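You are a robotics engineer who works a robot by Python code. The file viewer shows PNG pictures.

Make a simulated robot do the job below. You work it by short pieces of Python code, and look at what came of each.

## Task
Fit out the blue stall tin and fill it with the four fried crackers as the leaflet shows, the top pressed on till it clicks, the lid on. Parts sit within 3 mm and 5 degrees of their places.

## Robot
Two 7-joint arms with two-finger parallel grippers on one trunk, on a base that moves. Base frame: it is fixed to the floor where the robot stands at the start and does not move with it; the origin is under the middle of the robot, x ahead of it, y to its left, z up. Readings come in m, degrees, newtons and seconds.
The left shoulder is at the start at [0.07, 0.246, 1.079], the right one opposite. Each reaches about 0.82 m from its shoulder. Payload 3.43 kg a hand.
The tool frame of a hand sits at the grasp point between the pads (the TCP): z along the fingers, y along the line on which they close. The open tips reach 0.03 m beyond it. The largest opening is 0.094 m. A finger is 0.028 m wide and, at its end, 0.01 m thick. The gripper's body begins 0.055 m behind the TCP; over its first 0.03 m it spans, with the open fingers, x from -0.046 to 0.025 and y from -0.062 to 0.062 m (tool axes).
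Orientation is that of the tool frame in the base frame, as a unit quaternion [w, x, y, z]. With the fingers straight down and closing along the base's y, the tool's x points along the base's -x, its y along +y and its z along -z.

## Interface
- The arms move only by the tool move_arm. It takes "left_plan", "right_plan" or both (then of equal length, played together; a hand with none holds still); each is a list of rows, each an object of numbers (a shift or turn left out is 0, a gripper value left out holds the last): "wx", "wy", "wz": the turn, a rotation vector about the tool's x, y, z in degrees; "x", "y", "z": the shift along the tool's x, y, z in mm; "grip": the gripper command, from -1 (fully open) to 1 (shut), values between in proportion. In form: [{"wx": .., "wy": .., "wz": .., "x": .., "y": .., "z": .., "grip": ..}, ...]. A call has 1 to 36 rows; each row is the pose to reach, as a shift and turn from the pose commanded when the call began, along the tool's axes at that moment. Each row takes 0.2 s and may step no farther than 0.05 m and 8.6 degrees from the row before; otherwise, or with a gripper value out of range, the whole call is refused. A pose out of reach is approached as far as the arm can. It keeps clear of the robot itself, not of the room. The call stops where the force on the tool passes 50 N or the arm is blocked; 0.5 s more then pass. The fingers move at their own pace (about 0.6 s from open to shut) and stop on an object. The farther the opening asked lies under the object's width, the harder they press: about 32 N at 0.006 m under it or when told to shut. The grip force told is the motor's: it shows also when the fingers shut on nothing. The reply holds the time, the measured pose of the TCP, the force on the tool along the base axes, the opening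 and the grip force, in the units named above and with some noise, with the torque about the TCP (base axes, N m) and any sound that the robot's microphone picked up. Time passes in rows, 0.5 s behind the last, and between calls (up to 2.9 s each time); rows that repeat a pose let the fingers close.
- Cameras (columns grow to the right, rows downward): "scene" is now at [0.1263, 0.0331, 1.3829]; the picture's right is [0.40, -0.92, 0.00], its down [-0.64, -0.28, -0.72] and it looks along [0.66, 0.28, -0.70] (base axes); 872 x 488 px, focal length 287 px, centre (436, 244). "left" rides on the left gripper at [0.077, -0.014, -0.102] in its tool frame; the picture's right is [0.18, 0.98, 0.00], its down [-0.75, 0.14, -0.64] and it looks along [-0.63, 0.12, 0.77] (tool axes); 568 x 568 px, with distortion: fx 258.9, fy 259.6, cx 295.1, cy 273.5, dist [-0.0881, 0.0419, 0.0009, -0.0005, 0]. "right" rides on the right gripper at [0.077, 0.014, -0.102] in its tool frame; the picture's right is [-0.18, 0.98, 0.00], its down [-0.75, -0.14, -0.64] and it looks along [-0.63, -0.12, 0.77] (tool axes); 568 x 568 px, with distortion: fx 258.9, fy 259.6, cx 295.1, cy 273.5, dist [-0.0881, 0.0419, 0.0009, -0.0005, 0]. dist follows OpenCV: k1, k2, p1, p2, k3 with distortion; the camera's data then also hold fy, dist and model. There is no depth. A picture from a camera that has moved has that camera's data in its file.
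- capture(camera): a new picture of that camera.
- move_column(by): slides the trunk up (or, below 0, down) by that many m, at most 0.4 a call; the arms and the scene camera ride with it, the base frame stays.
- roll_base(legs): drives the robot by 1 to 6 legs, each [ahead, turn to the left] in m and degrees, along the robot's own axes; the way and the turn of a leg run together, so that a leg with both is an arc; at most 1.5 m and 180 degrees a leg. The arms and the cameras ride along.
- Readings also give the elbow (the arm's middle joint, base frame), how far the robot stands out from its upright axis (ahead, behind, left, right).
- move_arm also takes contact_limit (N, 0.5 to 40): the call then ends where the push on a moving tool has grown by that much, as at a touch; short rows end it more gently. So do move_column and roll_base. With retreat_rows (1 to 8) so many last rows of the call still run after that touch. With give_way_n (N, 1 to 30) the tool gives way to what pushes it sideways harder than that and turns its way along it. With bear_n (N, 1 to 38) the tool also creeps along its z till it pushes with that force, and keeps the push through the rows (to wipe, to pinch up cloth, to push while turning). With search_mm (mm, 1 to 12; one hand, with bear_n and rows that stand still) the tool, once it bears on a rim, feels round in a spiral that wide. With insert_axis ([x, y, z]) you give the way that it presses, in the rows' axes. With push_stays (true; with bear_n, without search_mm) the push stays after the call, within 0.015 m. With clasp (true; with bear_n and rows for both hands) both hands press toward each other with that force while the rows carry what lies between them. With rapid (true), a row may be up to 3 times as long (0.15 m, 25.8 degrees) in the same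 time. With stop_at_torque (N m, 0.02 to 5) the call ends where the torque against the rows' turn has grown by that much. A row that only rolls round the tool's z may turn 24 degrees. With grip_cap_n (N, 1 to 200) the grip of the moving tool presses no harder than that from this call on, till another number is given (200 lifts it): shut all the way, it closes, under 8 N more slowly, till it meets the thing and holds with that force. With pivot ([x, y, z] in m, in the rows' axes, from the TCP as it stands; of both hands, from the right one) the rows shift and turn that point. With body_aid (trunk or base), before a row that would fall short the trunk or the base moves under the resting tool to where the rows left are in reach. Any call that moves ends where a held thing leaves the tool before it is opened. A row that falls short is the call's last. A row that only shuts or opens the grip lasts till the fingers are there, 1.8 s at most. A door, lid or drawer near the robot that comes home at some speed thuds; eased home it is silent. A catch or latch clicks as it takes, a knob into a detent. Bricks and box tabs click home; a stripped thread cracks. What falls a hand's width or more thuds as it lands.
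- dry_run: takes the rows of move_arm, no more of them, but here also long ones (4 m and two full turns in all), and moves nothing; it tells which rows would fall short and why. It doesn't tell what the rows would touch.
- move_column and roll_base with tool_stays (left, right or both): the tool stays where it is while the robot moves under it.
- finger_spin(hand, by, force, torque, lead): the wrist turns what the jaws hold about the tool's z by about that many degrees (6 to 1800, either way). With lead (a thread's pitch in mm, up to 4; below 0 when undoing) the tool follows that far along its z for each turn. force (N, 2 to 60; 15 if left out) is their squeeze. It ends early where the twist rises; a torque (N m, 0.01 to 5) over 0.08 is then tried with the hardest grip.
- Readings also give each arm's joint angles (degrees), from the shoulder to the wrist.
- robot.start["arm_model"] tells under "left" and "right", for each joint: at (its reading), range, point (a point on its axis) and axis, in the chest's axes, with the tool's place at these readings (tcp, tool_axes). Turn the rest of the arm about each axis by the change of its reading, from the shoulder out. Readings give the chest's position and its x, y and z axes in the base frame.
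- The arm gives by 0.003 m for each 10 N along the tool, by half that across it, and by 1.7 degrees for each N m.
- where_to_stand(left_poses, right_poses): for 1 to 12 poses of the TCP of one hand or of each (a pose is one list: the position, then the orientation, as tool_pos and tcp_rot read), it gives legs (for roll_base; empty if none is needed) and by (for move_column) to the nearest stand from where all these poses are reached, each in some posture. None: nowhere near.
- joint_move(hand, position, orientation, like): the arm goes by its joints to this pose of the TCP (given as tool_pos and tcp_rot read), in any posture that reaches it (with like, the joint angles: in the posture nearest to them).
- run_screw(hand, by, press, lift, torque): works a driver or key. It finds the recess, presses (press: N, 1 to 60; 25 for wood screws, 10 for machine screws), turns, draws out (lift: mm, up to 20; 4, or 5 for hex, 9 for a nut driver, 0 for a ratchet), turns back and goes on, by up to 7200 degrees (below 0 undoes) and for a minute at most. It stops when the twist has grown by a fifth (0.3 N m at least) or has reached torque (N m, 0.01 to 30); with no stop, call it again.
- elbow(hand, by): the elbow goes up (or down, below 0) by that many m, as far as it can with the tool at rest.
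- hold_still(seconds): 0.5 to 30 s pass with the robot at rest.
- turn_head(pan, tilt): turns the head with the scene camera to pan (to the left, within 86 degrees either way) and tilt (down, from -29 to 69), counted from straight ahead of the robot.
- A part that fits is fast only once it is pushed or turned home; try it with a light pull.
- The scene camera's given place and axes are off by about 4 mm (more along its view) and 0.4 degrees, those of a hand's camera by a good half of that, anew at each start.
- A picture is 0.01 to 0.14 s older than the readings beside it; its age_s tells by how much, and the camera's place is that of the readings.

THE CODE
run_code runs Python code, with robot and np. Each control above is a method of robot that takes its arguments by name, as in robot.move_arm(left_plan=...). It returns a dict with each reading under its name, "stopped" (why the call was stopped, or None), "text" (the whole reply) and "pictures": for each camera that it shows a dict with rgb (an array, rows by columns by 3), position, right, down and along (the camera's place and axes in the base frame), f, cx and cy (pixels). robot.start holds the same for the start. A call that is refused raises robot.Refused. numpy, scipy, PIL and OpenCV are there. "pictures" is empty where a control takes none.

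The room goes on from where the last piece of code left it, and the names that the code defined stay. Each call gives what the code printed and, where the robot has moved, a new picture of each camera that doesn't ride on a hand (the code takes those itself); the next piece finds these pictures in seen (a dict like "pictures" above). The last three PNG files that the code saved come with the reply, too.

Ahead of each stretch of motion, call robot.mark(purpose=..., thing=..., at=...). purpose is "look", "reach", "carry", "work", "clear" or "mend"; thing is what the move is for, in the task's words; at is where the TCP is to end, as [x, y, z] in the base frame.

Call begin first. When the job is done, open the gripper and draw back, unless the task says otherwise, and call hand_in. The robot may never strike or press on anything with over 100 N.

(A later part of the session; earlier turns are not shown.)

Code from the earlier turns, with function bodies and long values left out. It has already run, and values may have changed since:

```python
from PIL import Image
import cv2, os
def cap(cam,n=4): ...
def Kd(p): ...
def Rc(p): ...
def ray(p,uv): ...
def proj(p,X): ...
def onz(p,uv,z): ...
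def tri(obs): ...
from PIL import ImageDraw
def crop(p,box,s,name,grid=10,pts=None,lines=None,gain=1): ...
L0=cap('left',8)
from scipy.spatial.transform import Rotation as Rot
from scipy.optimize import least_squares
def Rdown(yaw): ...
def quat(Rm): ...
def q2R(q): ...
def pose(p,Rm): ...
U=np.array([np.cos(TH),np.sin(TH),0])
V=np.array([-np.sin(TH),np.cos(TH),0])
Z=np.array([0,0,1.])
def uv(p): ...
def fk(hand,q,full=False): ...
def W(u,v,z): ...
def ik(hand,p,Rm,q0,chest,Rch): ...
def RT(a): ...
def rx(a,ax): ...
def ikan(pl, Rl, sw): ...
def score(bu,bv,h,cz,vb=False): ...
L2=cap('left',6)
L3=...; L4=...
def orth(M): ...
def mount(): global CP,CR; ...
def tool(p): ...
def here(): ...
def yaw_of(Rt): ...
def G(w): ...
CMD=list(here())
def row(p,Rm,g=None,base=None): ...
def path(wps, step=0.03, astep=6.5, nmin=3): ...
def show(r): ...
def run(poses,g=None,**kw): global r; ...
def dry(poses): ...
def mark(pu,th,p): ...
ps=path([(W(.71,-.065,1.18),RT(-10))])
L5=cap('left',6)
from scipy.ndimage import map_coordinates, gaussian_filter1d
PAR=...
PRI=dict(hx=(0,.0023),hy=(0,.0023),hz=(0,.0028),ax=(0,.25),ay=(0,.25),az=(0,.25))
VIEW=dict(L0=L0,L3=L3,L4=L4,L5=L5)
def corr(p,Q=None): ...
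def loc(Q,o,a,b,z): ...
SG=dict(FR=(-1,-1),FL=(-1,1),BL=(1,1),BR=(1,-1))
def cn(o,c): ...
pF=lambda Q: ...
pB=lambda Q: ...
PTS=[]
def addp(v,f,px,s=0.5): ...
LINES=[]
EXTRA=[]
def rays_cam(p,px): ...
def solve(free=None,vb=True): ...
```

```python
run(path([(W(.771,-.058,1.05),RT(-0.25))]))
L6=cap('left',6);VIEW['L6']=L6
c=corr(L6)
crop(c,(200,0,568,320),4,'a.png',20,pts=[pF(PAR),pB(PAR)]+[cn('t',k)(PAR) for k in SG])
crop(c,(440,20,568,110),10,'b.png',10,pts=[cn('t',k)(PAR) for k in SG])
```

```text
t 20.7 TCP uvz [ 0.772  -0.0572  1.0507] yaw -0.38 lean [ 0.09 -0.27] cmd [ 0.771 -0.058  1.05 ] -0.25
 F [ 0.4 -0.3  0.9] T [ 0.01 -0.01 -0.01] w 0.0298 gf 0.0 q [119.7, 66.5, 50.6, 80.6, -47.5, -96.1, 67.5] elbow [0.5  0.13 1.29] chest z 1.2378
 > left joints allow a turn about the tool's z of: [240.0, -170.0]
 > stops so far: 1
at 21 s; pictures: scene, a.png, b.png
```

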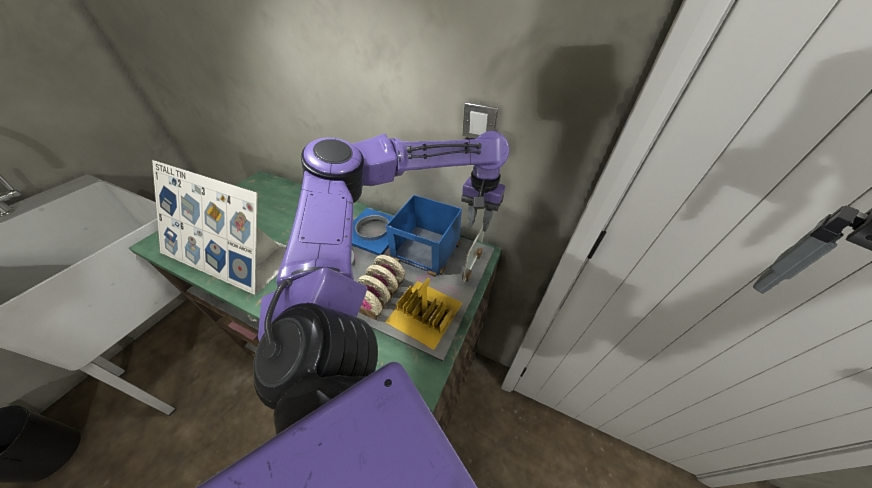

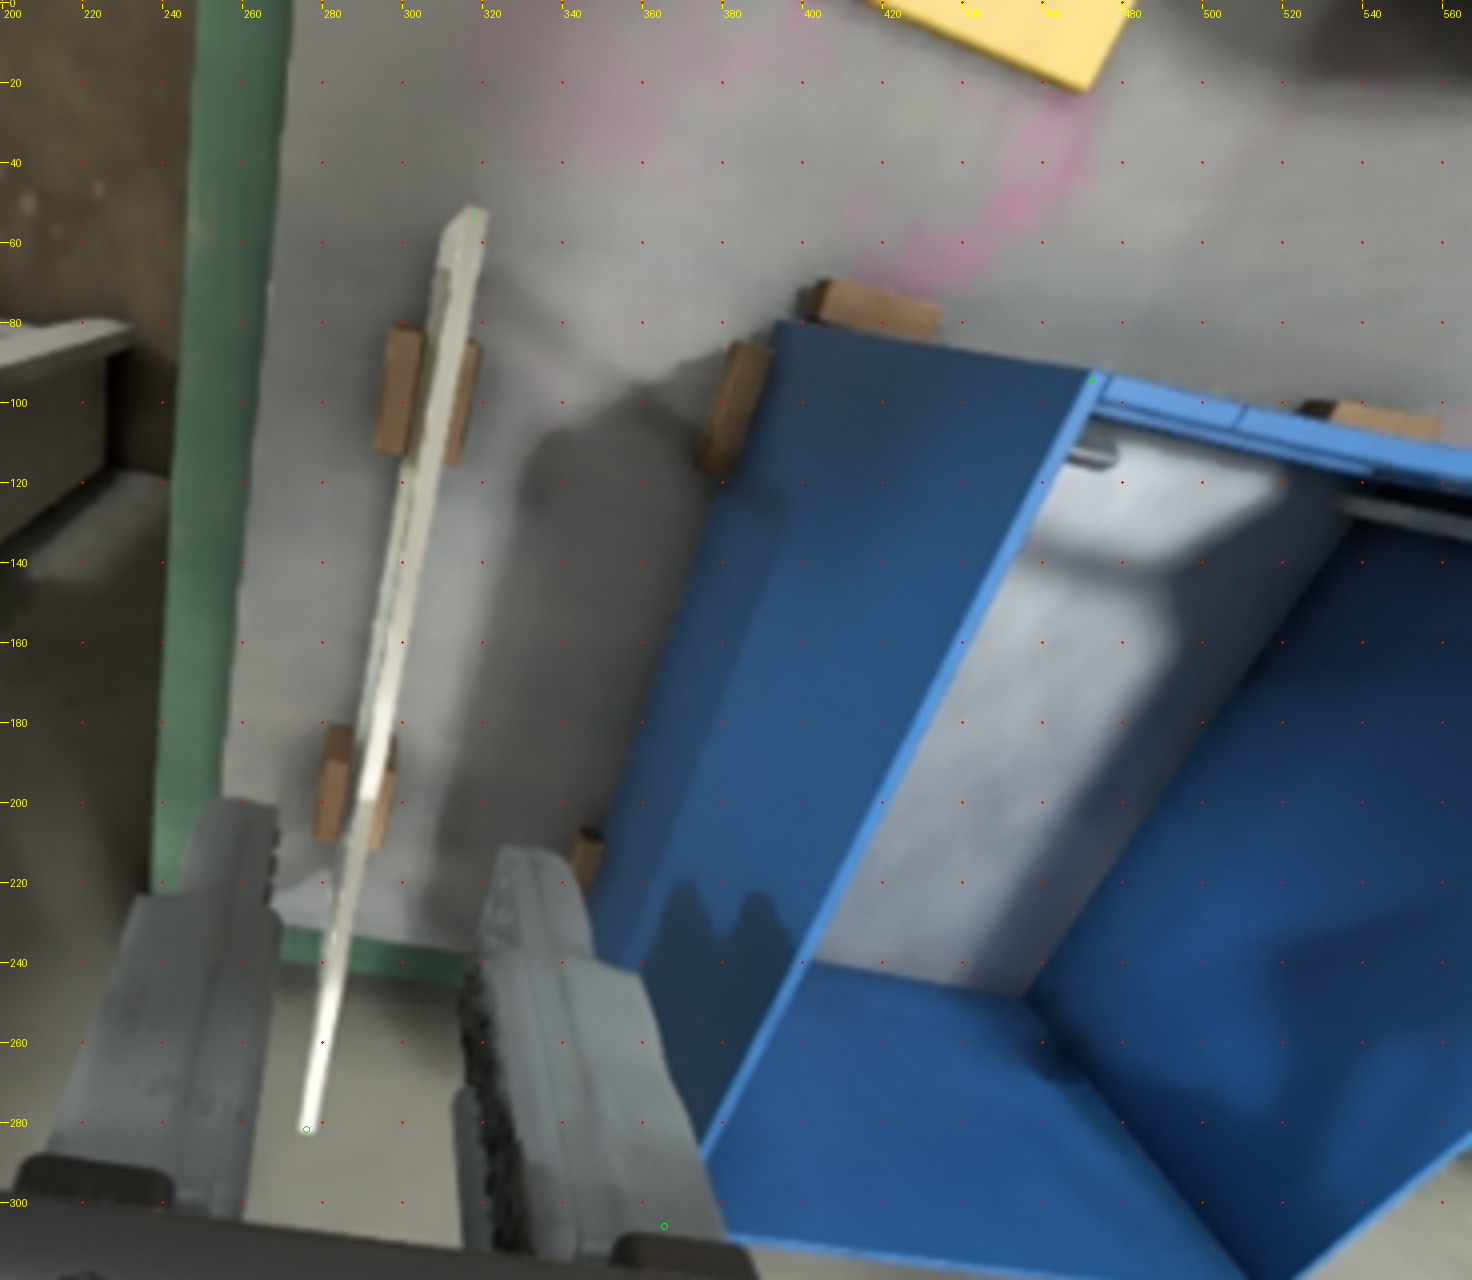

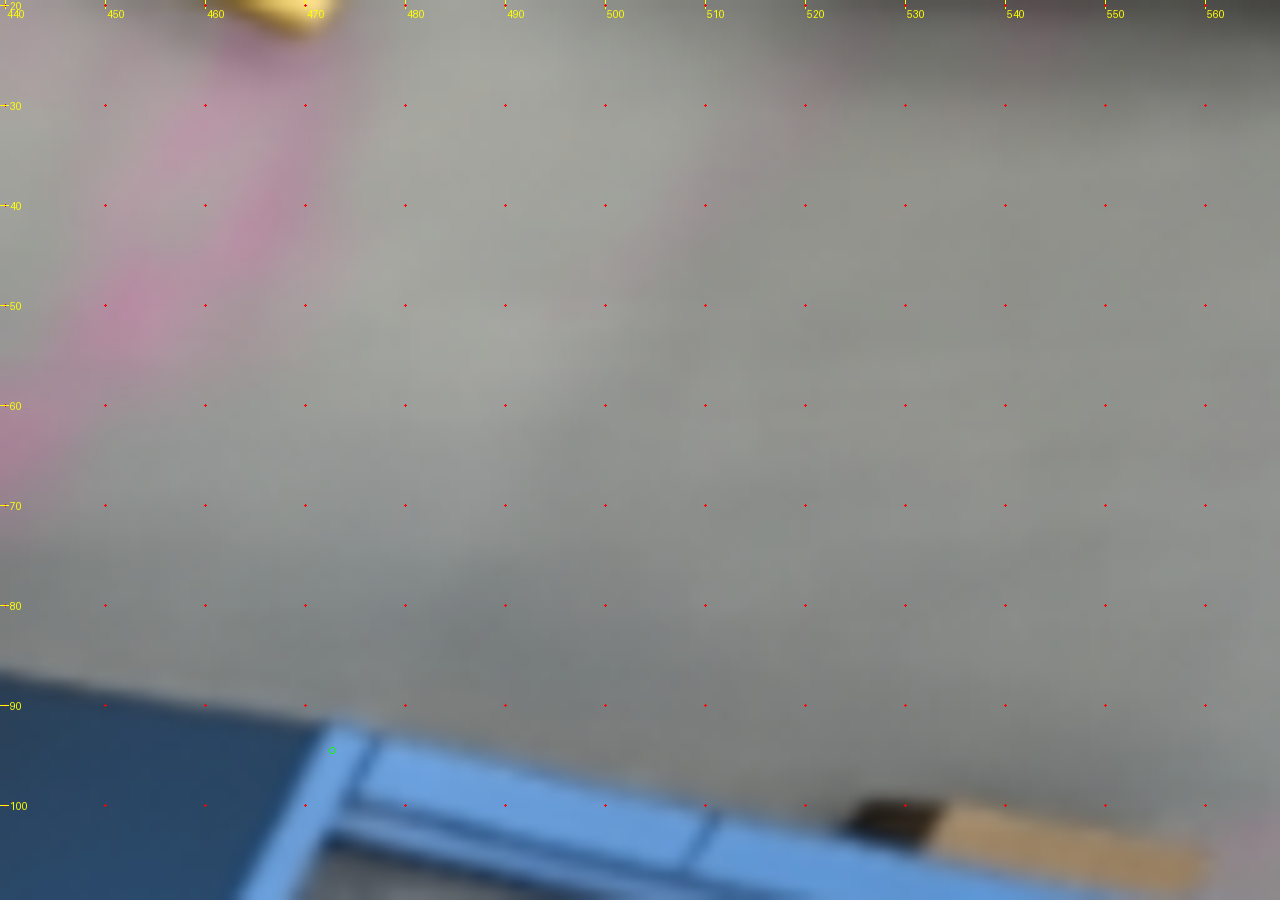

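```python
def edge_pts(c,X,dirs,kind,k=3.0,al=2,sig=0.5):
    img=c['rgb'].astype(float);px=proj(c,X);t=proj(c,X+dirs*1e-3)-px;t/=np.linalg.norm(t,axis=1)[:,None];n=np.c_[-t[:,1],t[:,0]];out=[]
    s=np.arange(-k-5,k+5.01,0.1)
    for p,tt,nn in zip(px,t,n):
        g=p[None,None]+s[:,None,None]*nn+np.linspace(-al,al,2*al+1)[None,:,None]*tt
        if g[30:-30].min()<0 or g[30:-30].max()>567: continue
        pr=np.stack([map_coordinates(img[...,ch],[g[...,1],g[...,0]],order=1,mode='nearest').mean(1) for ch in range(3)],1)
        if kind=='ridge': sc=-gaussian_filter1d(pr.sum(1),13,order=2)
        elif kind=='bridge': sc=-gaussian_filter1d(pr[:,2],13,order=2)
        elif kind=='step': sc=np.linalg.norm(gaussian_filter1d(pr,sig*10+2,axis=0,order=1),axis=1)
        elif kind=='yb': sc=np.abs(gaussian_filter1d(pr[:,0]-pr[:,2],sig*10+2,order=1))
        m=np.abs(s)<=k;i=np.argmax(np.where(m,sc,-1e9))
        if abs(s[i])<k-0.15: out.append(p+s[i]*nn)
    return np.array(out).reshape(-1,2)
def addl(v,fa,fb,kind,t0=.08,t1=.92,nm='',s=0.3,k=2.0,n=20):
    c=corr(VIEW[v]);A,B=fa(PAR),fb(PAR);X=A+np.linspace(t0,t1,n)[:,None]*(B-A);d=(B-A)/np.linalg.norm(B-A)
    px=edge_pts(c,X,d,kind,k)
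    if len(px)<5: print('few',v,nm);return
    x=rays_cam(c,px)[:,:2];w=np.ones(len(x),bool)
    for it in range(5):
        m=x[w].mean(0);dd=np.linalg.svd(x[w]-m)[2];e=(x-m)@dd[1]*259;w=np.abs(e)<max(0.25,2.5*np.median(np.abs(e)))
    a=(x[w]-m)@dd[0];rc=np.c_[[m+dd[0]*a.std(),m-dd[0]*a.std()],[1,1]]
    LINES[:]=[l for l in LINES if not(l[0]==v and l[5]==nm)];LINES.append((v,fa,fb,rc,s,nm))
    if e[w].std()>0.3: print('noisy',v,nm,e[w].std(),w.sum())
def ortho(c,u0,u1,v0,v1,z,res,name,grid=0.01,gain=1,pts=()):
    us=np.arange(u1,u0,-res);vs=np.arange(v1,v0,-res)
    X=us[:,None,None]*U+vs[None,:,None]*V+z*Z;px=proj(c,X).reshape(len(us),len(vs),2).astype(np.float32)
    a=cv2.remap(c['rgb'],px[...,0],px[...,1],cv2.INTER_CUBIC)
    if gain!=1: a=(255*(a/255.)**(1/gain)).astype(np.uint8)
    im=Image.fromarray(a);d=ImageDraw.Draw(im)
    for u in np.arange(np.ceil(u0/grid)*grid,u1,grid):
        y=(u1-u)/res;d.text((2,y-5),f'{u*1000:.0f}',fill=(255,255,0))
        for v in np.arange(np.ceil(v0/grid)*grid,v1,grid):
            x=(v1-v)/res;d.ellipse([x-1,y-1,x+1,y+1],fill=(255,0,0))
    for v in np.arange(np.ceil(v0/grid)*grid,v1,grid): d.text(((v1-v)/res-8,2),f'{v*1000:.0f}',fill=(255,255,0))
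    for p in pts:
        q=uv(p);x=(v1-q[1])/res;y=(u1-q[0])/res;d.ellipse([x-3,y-3,x+3,y+3],outline=(0,255,0))
    if name: im.save(name)
    return np.array(im)
addp('L6',pF,(319.5,51.7));addp('L6',pB,(276,283));addp('L6',cn('r','BL'),(470.3,21.8))
SD=dict(F=('FR','FL'),L=('FL','BL'),B=('BR','BL'),R=('FR','BR'))
def side(v,o,sd,kind,t0=.08,t1=.92,**kw): addl(v,cn(o,SD[sd][0]),cn(o,SD[sd][1]),kind,t0,t1,o+sd,**kw)
solve(vb=False)
for v,sd,t0,t1 in [('L3','R',.08,.7),('L3','B',.15,.9),('L3','L',.5,.92),('L4','R',.1,.9),('L4','B',.1,.9),('L4','L',.65,.95),('L5','R',.1,.75),('L5','B',.15,.9),('L5','L',.1,.9),('L6','R',.15,.8),('L6','B',.15,.5)]: side(v,'t',sd,'bridge',t0,t1,s=0.5)
for v,sd,t0,t1 in [('L0','F',.1,.9),('L3','F',.1,.9),('L3','B',.1,.9),('L4','F',.1,.9),('L4','B',.1,.9),('L5','B',.1,.9),('L5','R',.78,.97),('L5','L',.8,.97)]: side(v,'r',sd,'step',t0,t1)
for v,sd,t0,t1 in [('L0','R',.03,.3),('L0','L',.03,.25),('L3','R',.2,.95),('L4','R',.05,.95),('L5','R',.35,.95),('L6','R',.5,.85)]: side(v,'b',sd,'step',t0,t1,s=0.6)
solve()
ortho(corr(L6),.675,.725,.015,.075,PAR['tz'],0.00007,'a.png',0.005)
ortho(corr(L5),.675,.725,.015,.21,PAR['tz'],0.00012,'b.png',0.005,gain=1.3)
```

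```text
hx=-0.0026(0.0010), hy=0.0015(0.0014), hz=-0.0001(0.0028), ax=-0.1838(0.0914), ay=-0.0589(0.0620), az=0.2524(0.0628), tu=0.7758(0.0011), tv=0.1092(0.0012), ty=-0.2521(0.1443), ta=0.0835(0.0005), tb=0.0837(0.0004), tz=0.9913(0.0030), ru=0.5589(0.0009), rv=0.0049(0.0009), ry=-5.1855(0.1109), ra=0.0792(0.0001), rb=0.0757(0.0002), rz=0.8528(0.0029), bu=0.6715(0.0013), bv=0.1601(0.0011), by=-0.2443(0.0878), ba=0.2096(0.0007), bb=0.2551(0.0005), bz=0.8488(0.0030), pu=0.7714(0.0014), pv=-0.0584(0.0012), py=-0.4212(0.1738), pa=0.0816(0.0010), pz=0.9814(0.0035), ou=0.7713(0.0012), ov=0.3145(0.0014), oy=-0.1470(0.1655), oa=0.0887(0.0005), oz=0.8662(0.0031), cr=0.0550(100.0000), cz=0.8850(100.0000), ha=0.0236(0.0004), hz_=0.9783(0.0031)
pts [('L3', (439.0, 221.0), array([-0. ,  0.8])), ('L4', (402.0, 178.3), array([0.3, 1.5])), ('L4', (496.5, 151.0), array([ 1.3, -0.1])), ('L4', (408.2, 248.5), array([0. , 1.1])), ('L5', (537.3, 138.4), array([ 1.1, -0. ])), ('L4', (356.3, 190.0), array([0.8, 0.3])), ('L4', (377.2, 87.5), array([0.9, 0.4]))]
lines [('L4', 'tR', array([0.6, 0.1]))]
cost 23.58928308188292 184
at 21 s; pictures: a.png, b.png
```

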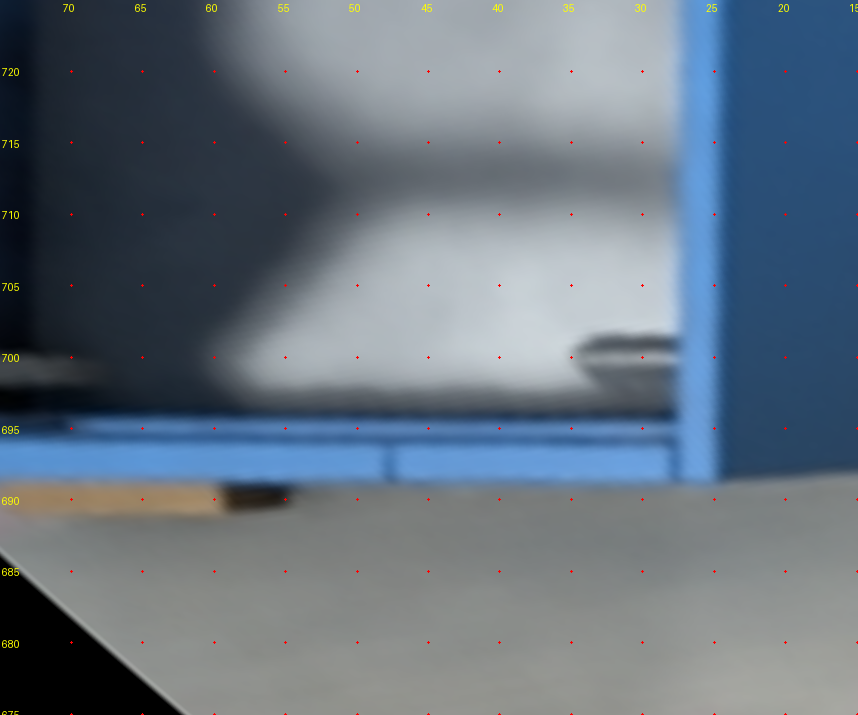

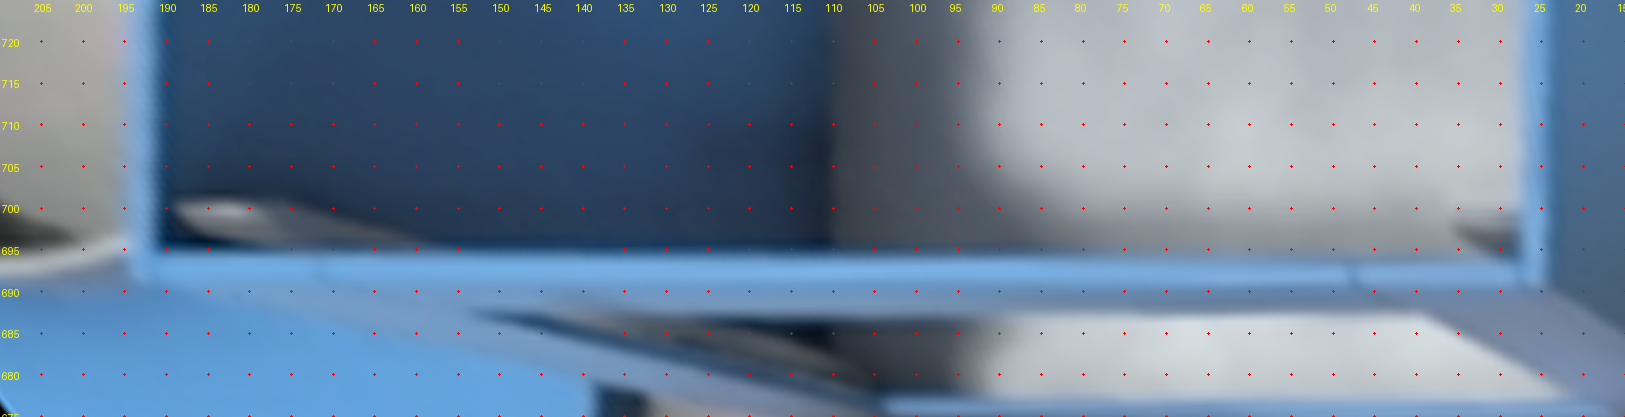

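```python
crop(L6,(215,185,375,305),9,'a.png',10,gain=1.4)
crop(L2,(125,180,235,300),9,'b.png',10,gain=1.4)
crop(L2,(350,210,460,330),9,'c.png',10,gain=1.0)
```

```text
at 21 s; pictures: a.png, b.png, c.png
```

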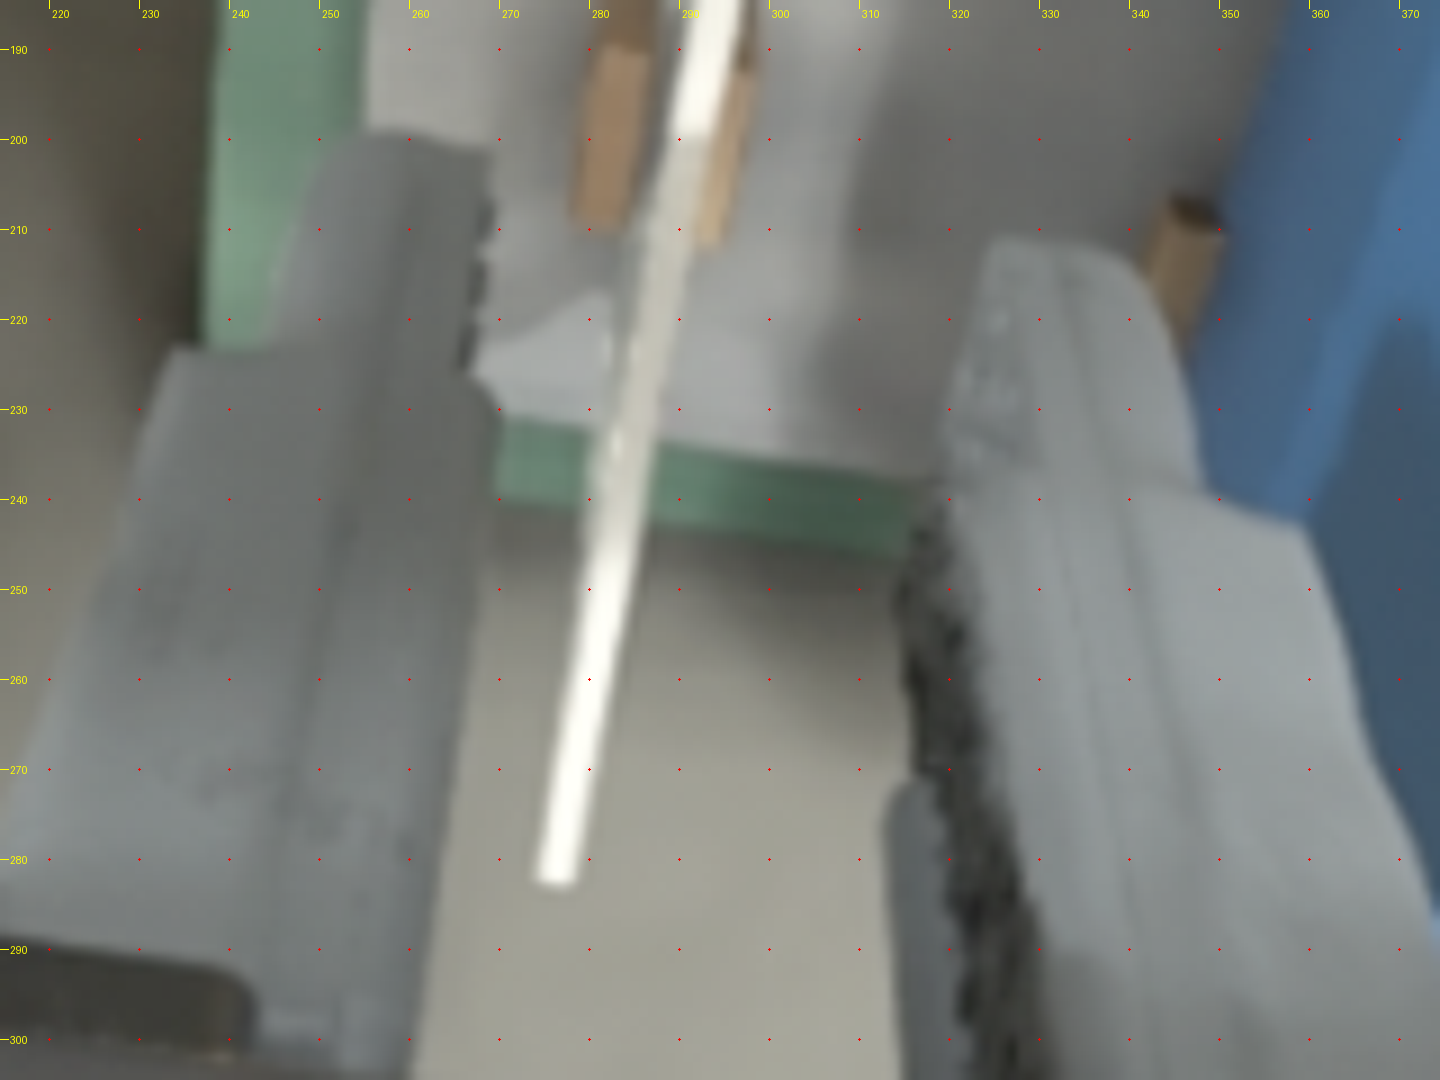

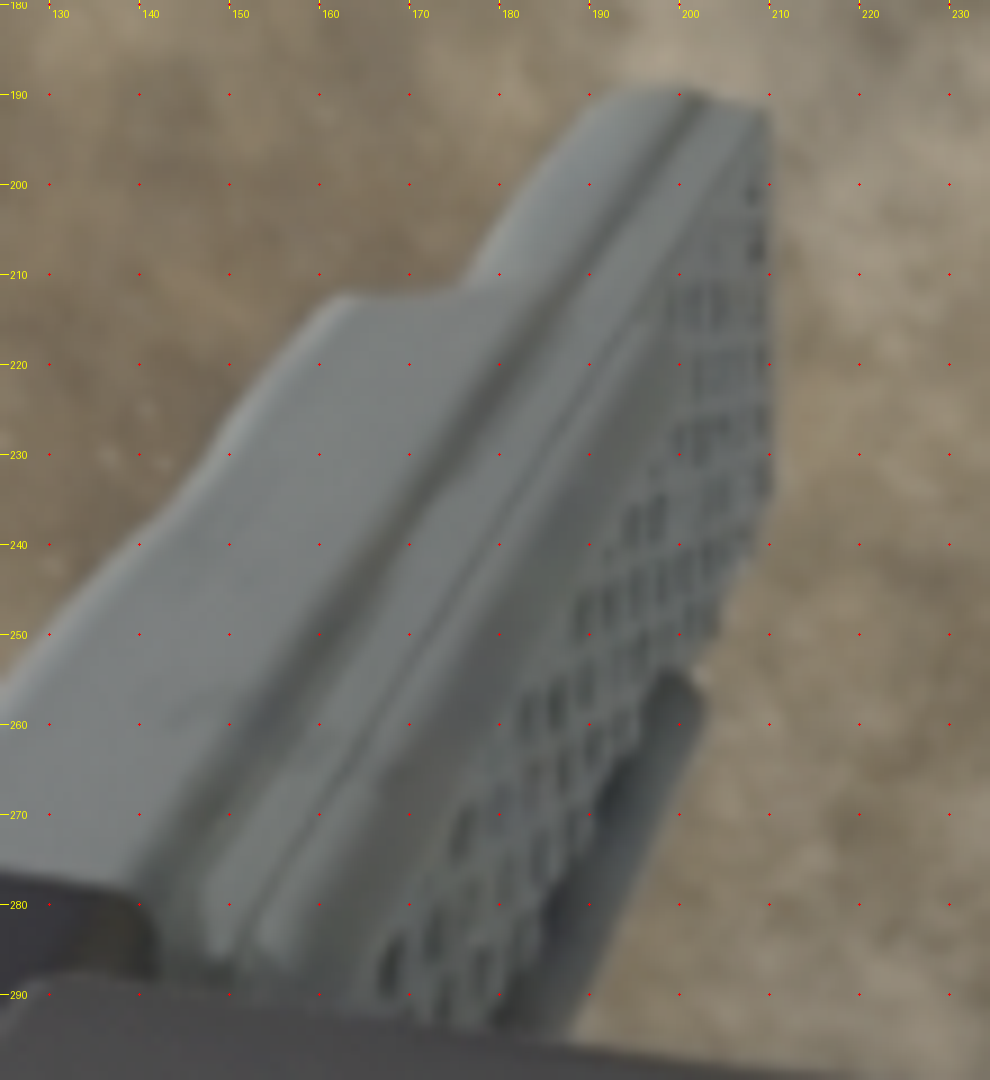

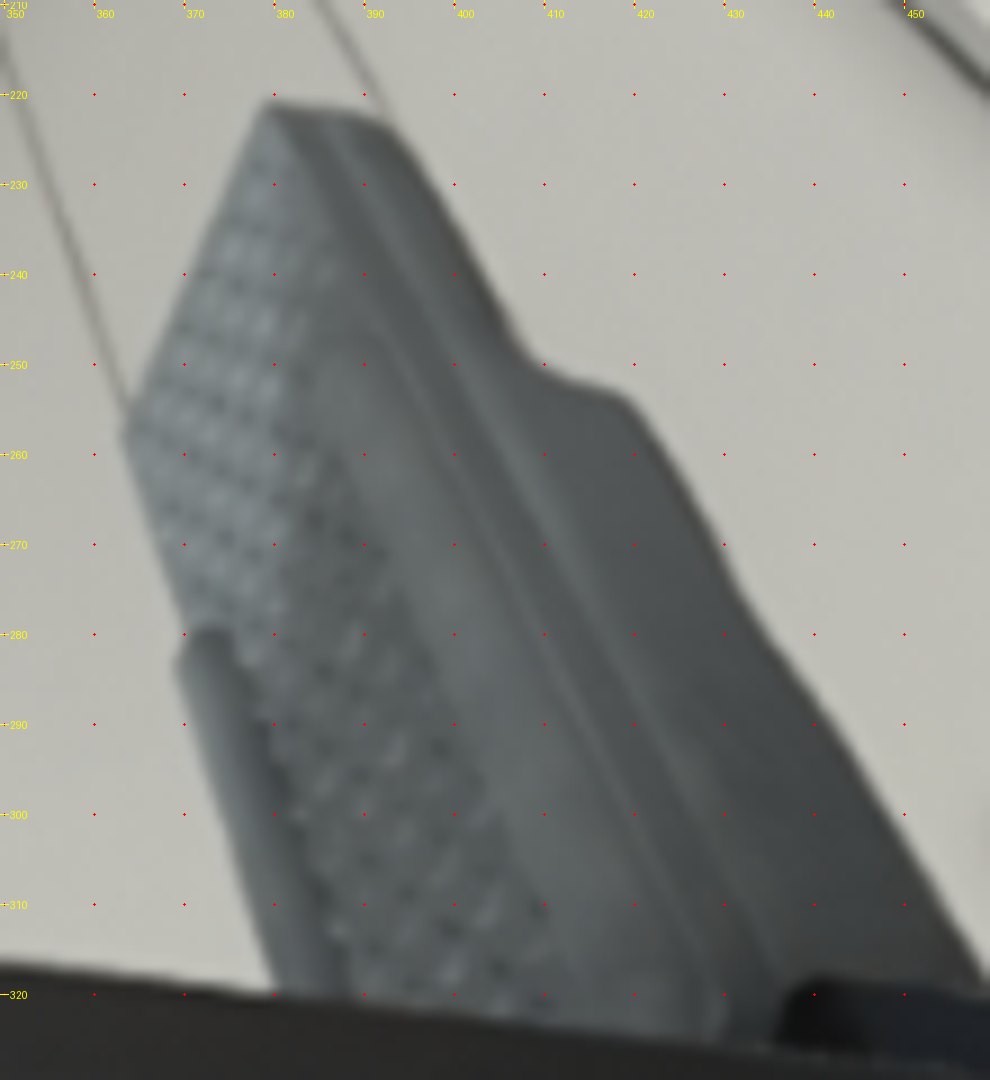

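```python
mount()
def tp(v,f):
    def g(Q):
        t,Rt=tool(VIEW[v]);return t+Rt@np.array(f(Q))
    return g
PAR.update(fw=0.014,fe=0.0,fz=0.03)
PRI.update(fw=(0.0135,0.001),fe=(0,0.001),fz=(0.03,0.0006))
for v,w,sx,sy,px in [('L6',.0298,1,-1,(269.2,200.8)),('L6',.0298,1,1,(324.5,210.5)),('L6',.0298,-1,1,(313.5,249.5)),('L3',.0943,1,-1,(210.2,191.4)),('L3',.0943,-1,-1,(210.8,235)),('L3',.0943,1,1,(378.8,220.4)),('L3',.0943,-1,1,(362.6,257.7))]:
    addp(v,tp(v,lambda Q,w=w,sx=sx,sy=sy:(sx*Q['fw'],sy*(w/2+Q['fe']),Q['fz'])),px,0.6)
addp('L6',cn('t','FR'),(473.3,95.7))
solve()
```

```text
hx=-0.0021(0.0006), hy=0.0014(0.0002), hz=0.0000(0.0010), ax=-0.1838(0.0486), ay=-0.0908(0.0566), az=0.2548(0.0422), tu=0.7759(0.0007), tv=0.1095(0.0007), ty=-0.2257(0.1305), ta=0.0836(0.0004), tb=0.0838(0.0003), tz=0.9908(0.0013), ru=0.5586(0.0006), rv=0.0048(0.0003), ry=-5.1940(0.1022), ra=0.0792(0.0001), rb=0.0756(0.0002), rz=0.8529(0.0012), bu=0.6712(0.0010), bv=0.1600(0.0005), by=-0.2485(0.0742), ba=0.2096(0.0006), bb=0.2550(0.0005), bz=0.8489(0.0017), pu=0.7710(0.0010), pv=-0.0586(0.0003), py=-0.4189(0.1674), pa=0.0816(0.0009), pz=0.9815(0.0023), ou=0.7710(0.0009), ov=0.3144(0.0012), oy=-0.1524(0.1620), oa=0.0887(0.0005), oz=0.8663(0.0017), cr=0.0550(100.0000), cz=0.8850(100.0000), ha=0.0236(0.0003), hz_=0.9784(0.0017), fw=0.0137(0.0002), fe=0.0005(0.0003), fz=0.0300(0.0006)
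pts [('L3', (439.0, 221.0), array([-0. ,  0.8])), ('L4', (402.0, 178.3), array([0.4, 1.5])), ('L4', (496.5, 151.0), array([ 1.3, -0.1])), ('L4', (408.2, 248.5), array([0.1, 1.1])), ('L5', (537.3, 138.4), array([0.9, 0.3])), ('L4', (377.2, 87.5), array([0.9, 0.4]))]
lines [('L3', 'tL', array([-0.5, -0.5])), ('L4', 'tR', array([0.7, 0.1]))]
cost 26.742521182257057 206
at 21 s; pictures: none, as the robot has not moved
```

```python
def sync(): CMD[:]=here()
sync()
mark('reach','window pane',W(.771,-.0586,.9975))
ps=path([(W(.771,-.0586,.9975),RT(-0.3))],step=0.02)
run(ps,G(0.02))
L7=cap('left',6);VIEW['L7']=L7
c=corr(L7)
crop(c,(200,0,568,340),4,'a.png',20,pts=[pF(PAR),pB(PAR)]+[cn('t',k)(PAR) for k in SG]+[pF(PAR)-Z*.1326])
```

```text
t 22.2 TCP uvz [ 0.7704 -0.0585  0.9967] yaw -0.31 lean [-0.22  0.17] cmd [ 0.771  -0.0586  0.9975] -0.3
 F [0.2 0.9 0.3] T [-0.01 -0.02  0.  ] w 0.0196 gf 0.1 q [114.1, 65.0, 48.4, 79.9, -50.9, -87.0, 64.0] elbow [0.5  0.12 1.28] chest z 1.2378
 > left joints allow a turn about the tool's z of: [240.0, -170.0]
 > stops so far: 1
at 22 s; pictures: scene, a.png
```

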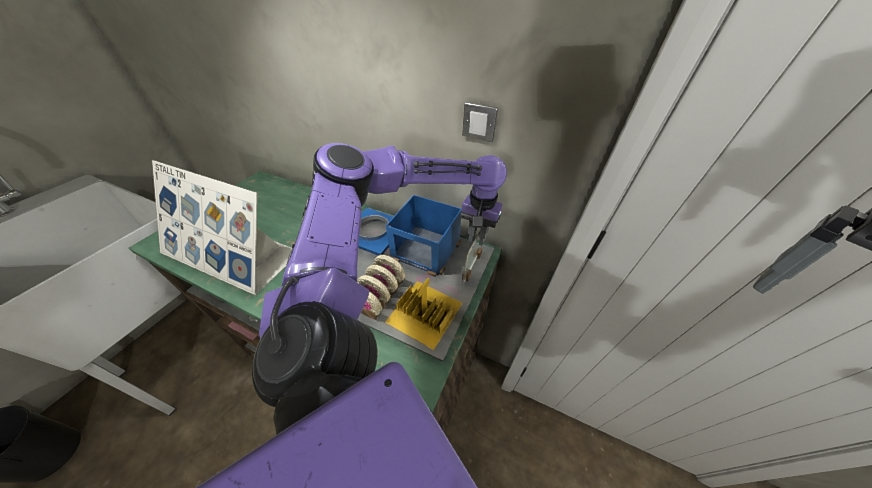

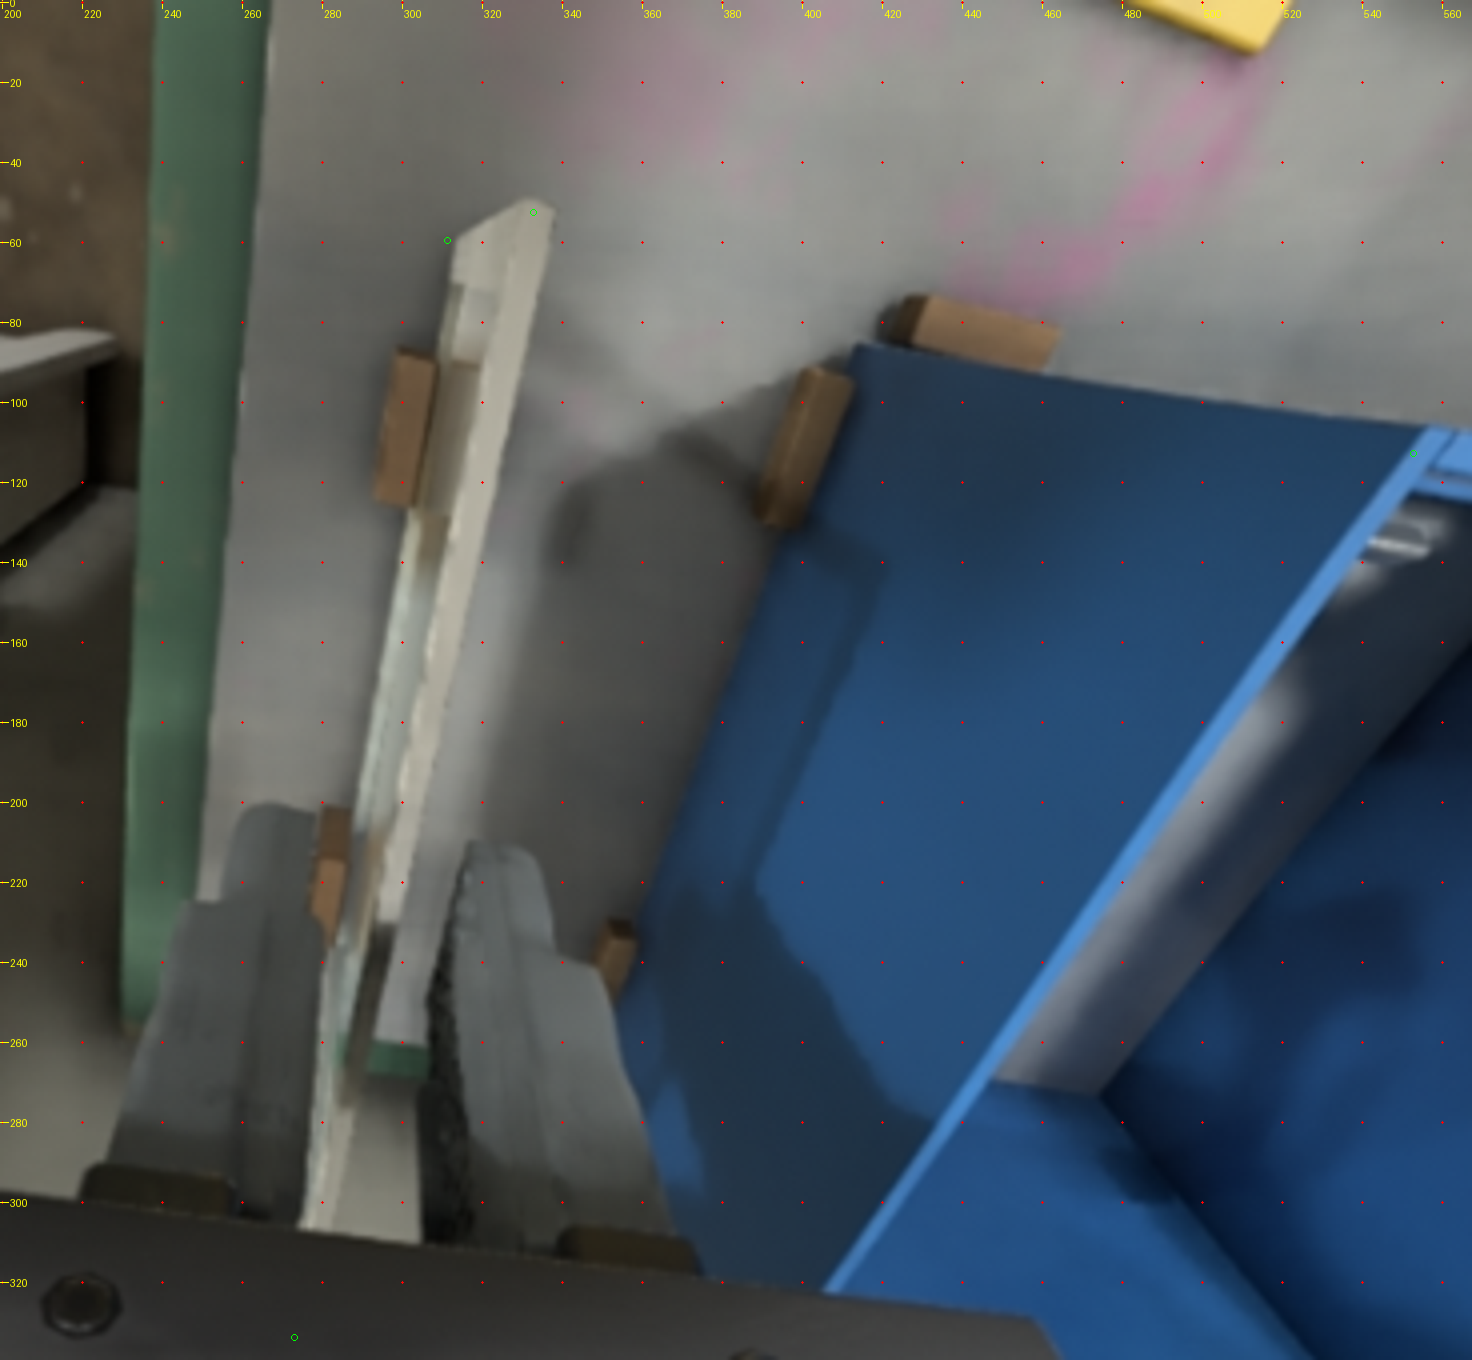

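```python
for z in (0.865,0.875):
    print(uv(onz(corr(L6),(297,82),z)),uv(onz(corr(L6),(304.7,83),z)),uv(onz(corr(L6),(319.5,86),z)),uv(onz(corr(L5),(293.5,129),z)),uv(onz(corr(L5),(307,129),z)))
print(uv(onz(c,(314,58),0.849)),uv(onz(c,(331.5,48.7),0.9815)),uv(onz(c,(338.3,51.5),0.9815)))
crop(c,(280,40,350,140),12,'a.png',10)
```

```text
[ 0.7094 -0.0658  0.865 ] [ 0.7089 -0.0587  0.865 ] [ 0.7088 -0.0447  0.865 ] [ 0.7108 -0.0652  0.865 ] [ 0.7107 -0.0455  0.865 ]
[ 0.709  -0.0659  0.875 ] [ 0.7085 -0.059   0.875 ] [ 0.7083 -0.0456  0.875 ] [ 0.709  -0.0651  0.875 ] [ 0.7088 -0.0459  0.875 ]
[ 0.6882 -0.0563  0.849 ] [ 0.6885 -0.0587  0.9815] [ 0.6888 -0.0562  0.9815]
at 22 s; pictures: a.png
```

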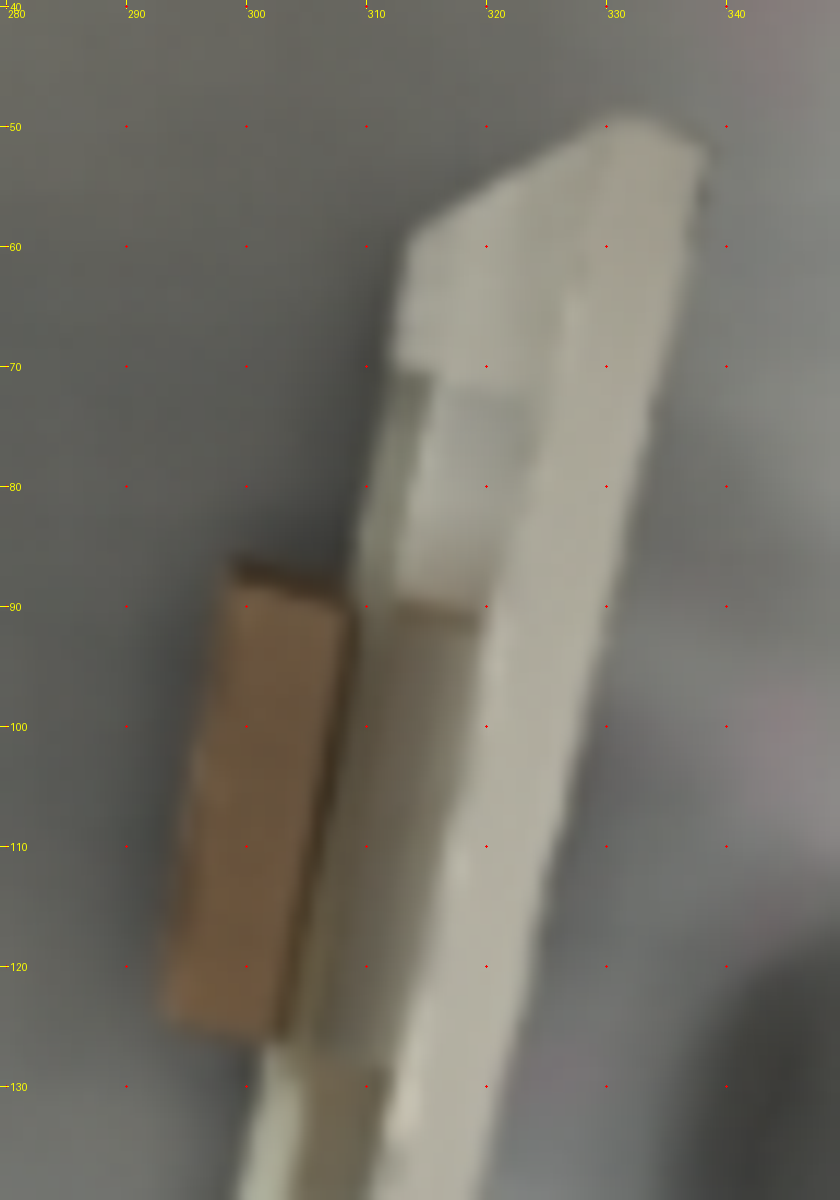

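```python
p=W(.7708,-.0561,.9975)
run([(p,RT(-0.3))]*2,[G(0.014),1],grip_cap_n=30)
L8=cap('left',6);VIEW['L8']=L8
crop(corr(L8),(240,30,400,320),5,'a.png',10)
```

```text
t 22.7 TCP uvz [ 0.7704 -0.0559  0.9979] yaw -0.32 lean [-0.22  0.18] cmd [ 0.7708 -0.0561  0.9975] -0.3
 F [-0.  -0.1  0.5] T [-0.    0.04  0.  ] w 0.0019 gf 32.4 q [114.3, 65.3, 48.3, 79.9, -50.9, -87.1, 63.9] elbow [0.5  0.12 1.28] chest z 1.2378
 > left joints allow a turn about the tool's z of: [240.0, -170.0]
 > stops so far: 1
at 23 s; pictures: scene, a.png
```

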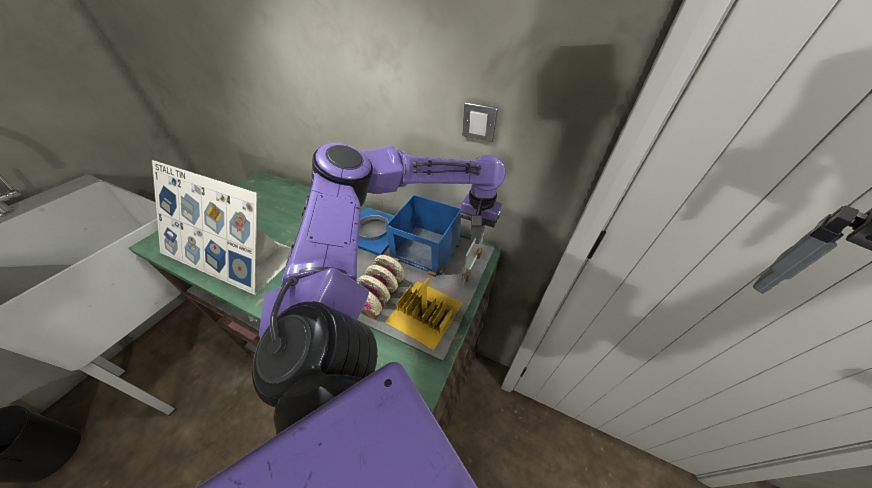

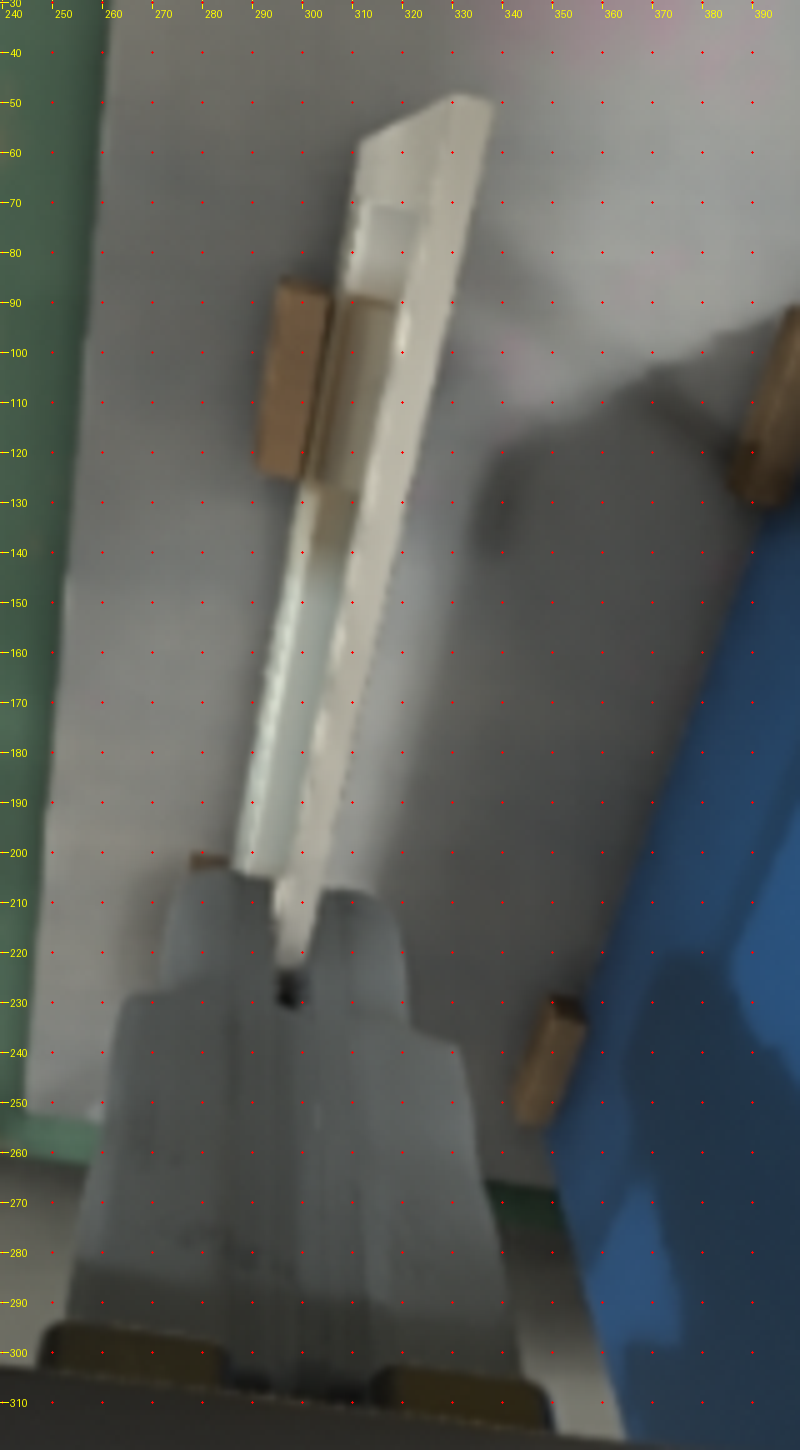

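```python
mark('carry','window pane',W(.6965,.1095,1.023))
ps=path([(W(.7708,-.0561,1.05),RT(-0.3)),(W(.762,-.056,1.145),RT(-14)),(W(.73,.03,1.168),RT(-58)),(W(.697,.1095,1.156),RT(-90.23))],step=0.028,astep=6.5)
print(len(ps));dry(ps)
for p,Rm in ps:
    e=[uv(p+Rm@np.array([s*.082,0,.149])) for s in(1,-1)];print(e[0].round(3),e[1].round(3))
```

```text
20
every row is in reach
[ 0.689 -0.056  0.857] [ 0.853 -0.057  0.857]
[ 0.689 -0.056  0.875] [ 0.853 -0.057  0.875]
[ 0.689 -0.056  0.902] [ 0.853 -0.057  0.902]
[ 0.688 -0.054  0.929] [ 0.852 -0.059  0.929]
[ 0.686 -0.049  0.955] [ 0.85  -0.063  0.955]
[ 0.684 -0.043  0.982] [ 0.846 -0.07   0.982]
[ 0.682 -0.033  0.998] [ 0.84  -0.078  0.998]
[ 0.68  -0.018  1.005] [ 0.833 -0.079  1.005]
[0.68  0.    1.009] [ 0.825 -0.077  1.009]
[0.68  0.021 1.013] [ 0.816 -0.071  1.013]
[0.681 0.042 1.016] [ 0.806 -0.064  1.016]
[0.683 0.063 1.018] [ 0.795 -0.056  1.018]
[0.685 0.084 1.019] [ 0.784 -0.047  1.019]
[0.687 0.103 1.019] [ 0.771 -0.038  1.019]
[0.689 0.121 1.018] [ 0.758 -0.028  1.018]
[0.691 0.139 1.017] [ 0.743 -0.016  1.017]
[0.693 0.157 1.014] [ 0.728 -0.003  1.014]
[0.695 0.175 1.011] [0.713 0.011 1.011]
[0.697 0.186 1.009] [0.702 0.022 1.009]
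[0.697 0.191 1.007] [0.697 0.028 1.007]
at 23 s; pictures: scene
```

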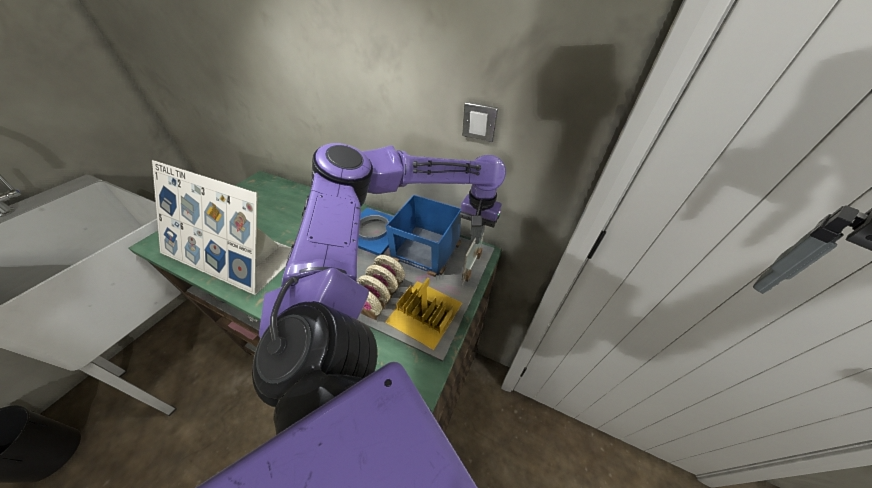

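```python
ps=path([(W(.7708,-.0561,1.05),RT(-0.3)),(W(.762,-.056,1.145),RT(-14)),(W(.733,.03,1.168),RT(-58)),(W(.705,.1095,1.156),RT(-90.23))],step=0.028,astep=6.5)
run(ps)
L9=cap('left',6);VIEW['L9']=L9;S9=cap('scene',4)
c=corr(L9)
crop(c,(0,0,568,340),3,'a.png',20,pts=[cn('t',k)(PAR) for k in SG])
crop(c,(280,30,360,130),12,'b.png',10,pts=[cn('t',k)(PAR) for k in SG])
crop(S9,(370,110,500,290),6,'c.png',10)
```

```text
t 27.2 TCP uvz [0.7038 0.1076 1.1579] yaw -90.08 lean [0.1  0.33] cmd [0.705  0.1095 1.156 ] -90.23
 F [ 0.7  0.7 -0.1] T [0. 0. 0.] w 0.0019 gf 32.1 q [139.8, 95.5, 61.4, 91.1, -37.0, -144.5, -7.1] elbow [0.41 0.22 1.23] chest z 1.2398
 > left joints allow a turn about the tool's z of: [170.0, -180.0]
 > stops so far: 1
at 27 s; pictures: scene, a.png, b.png, c.png
```

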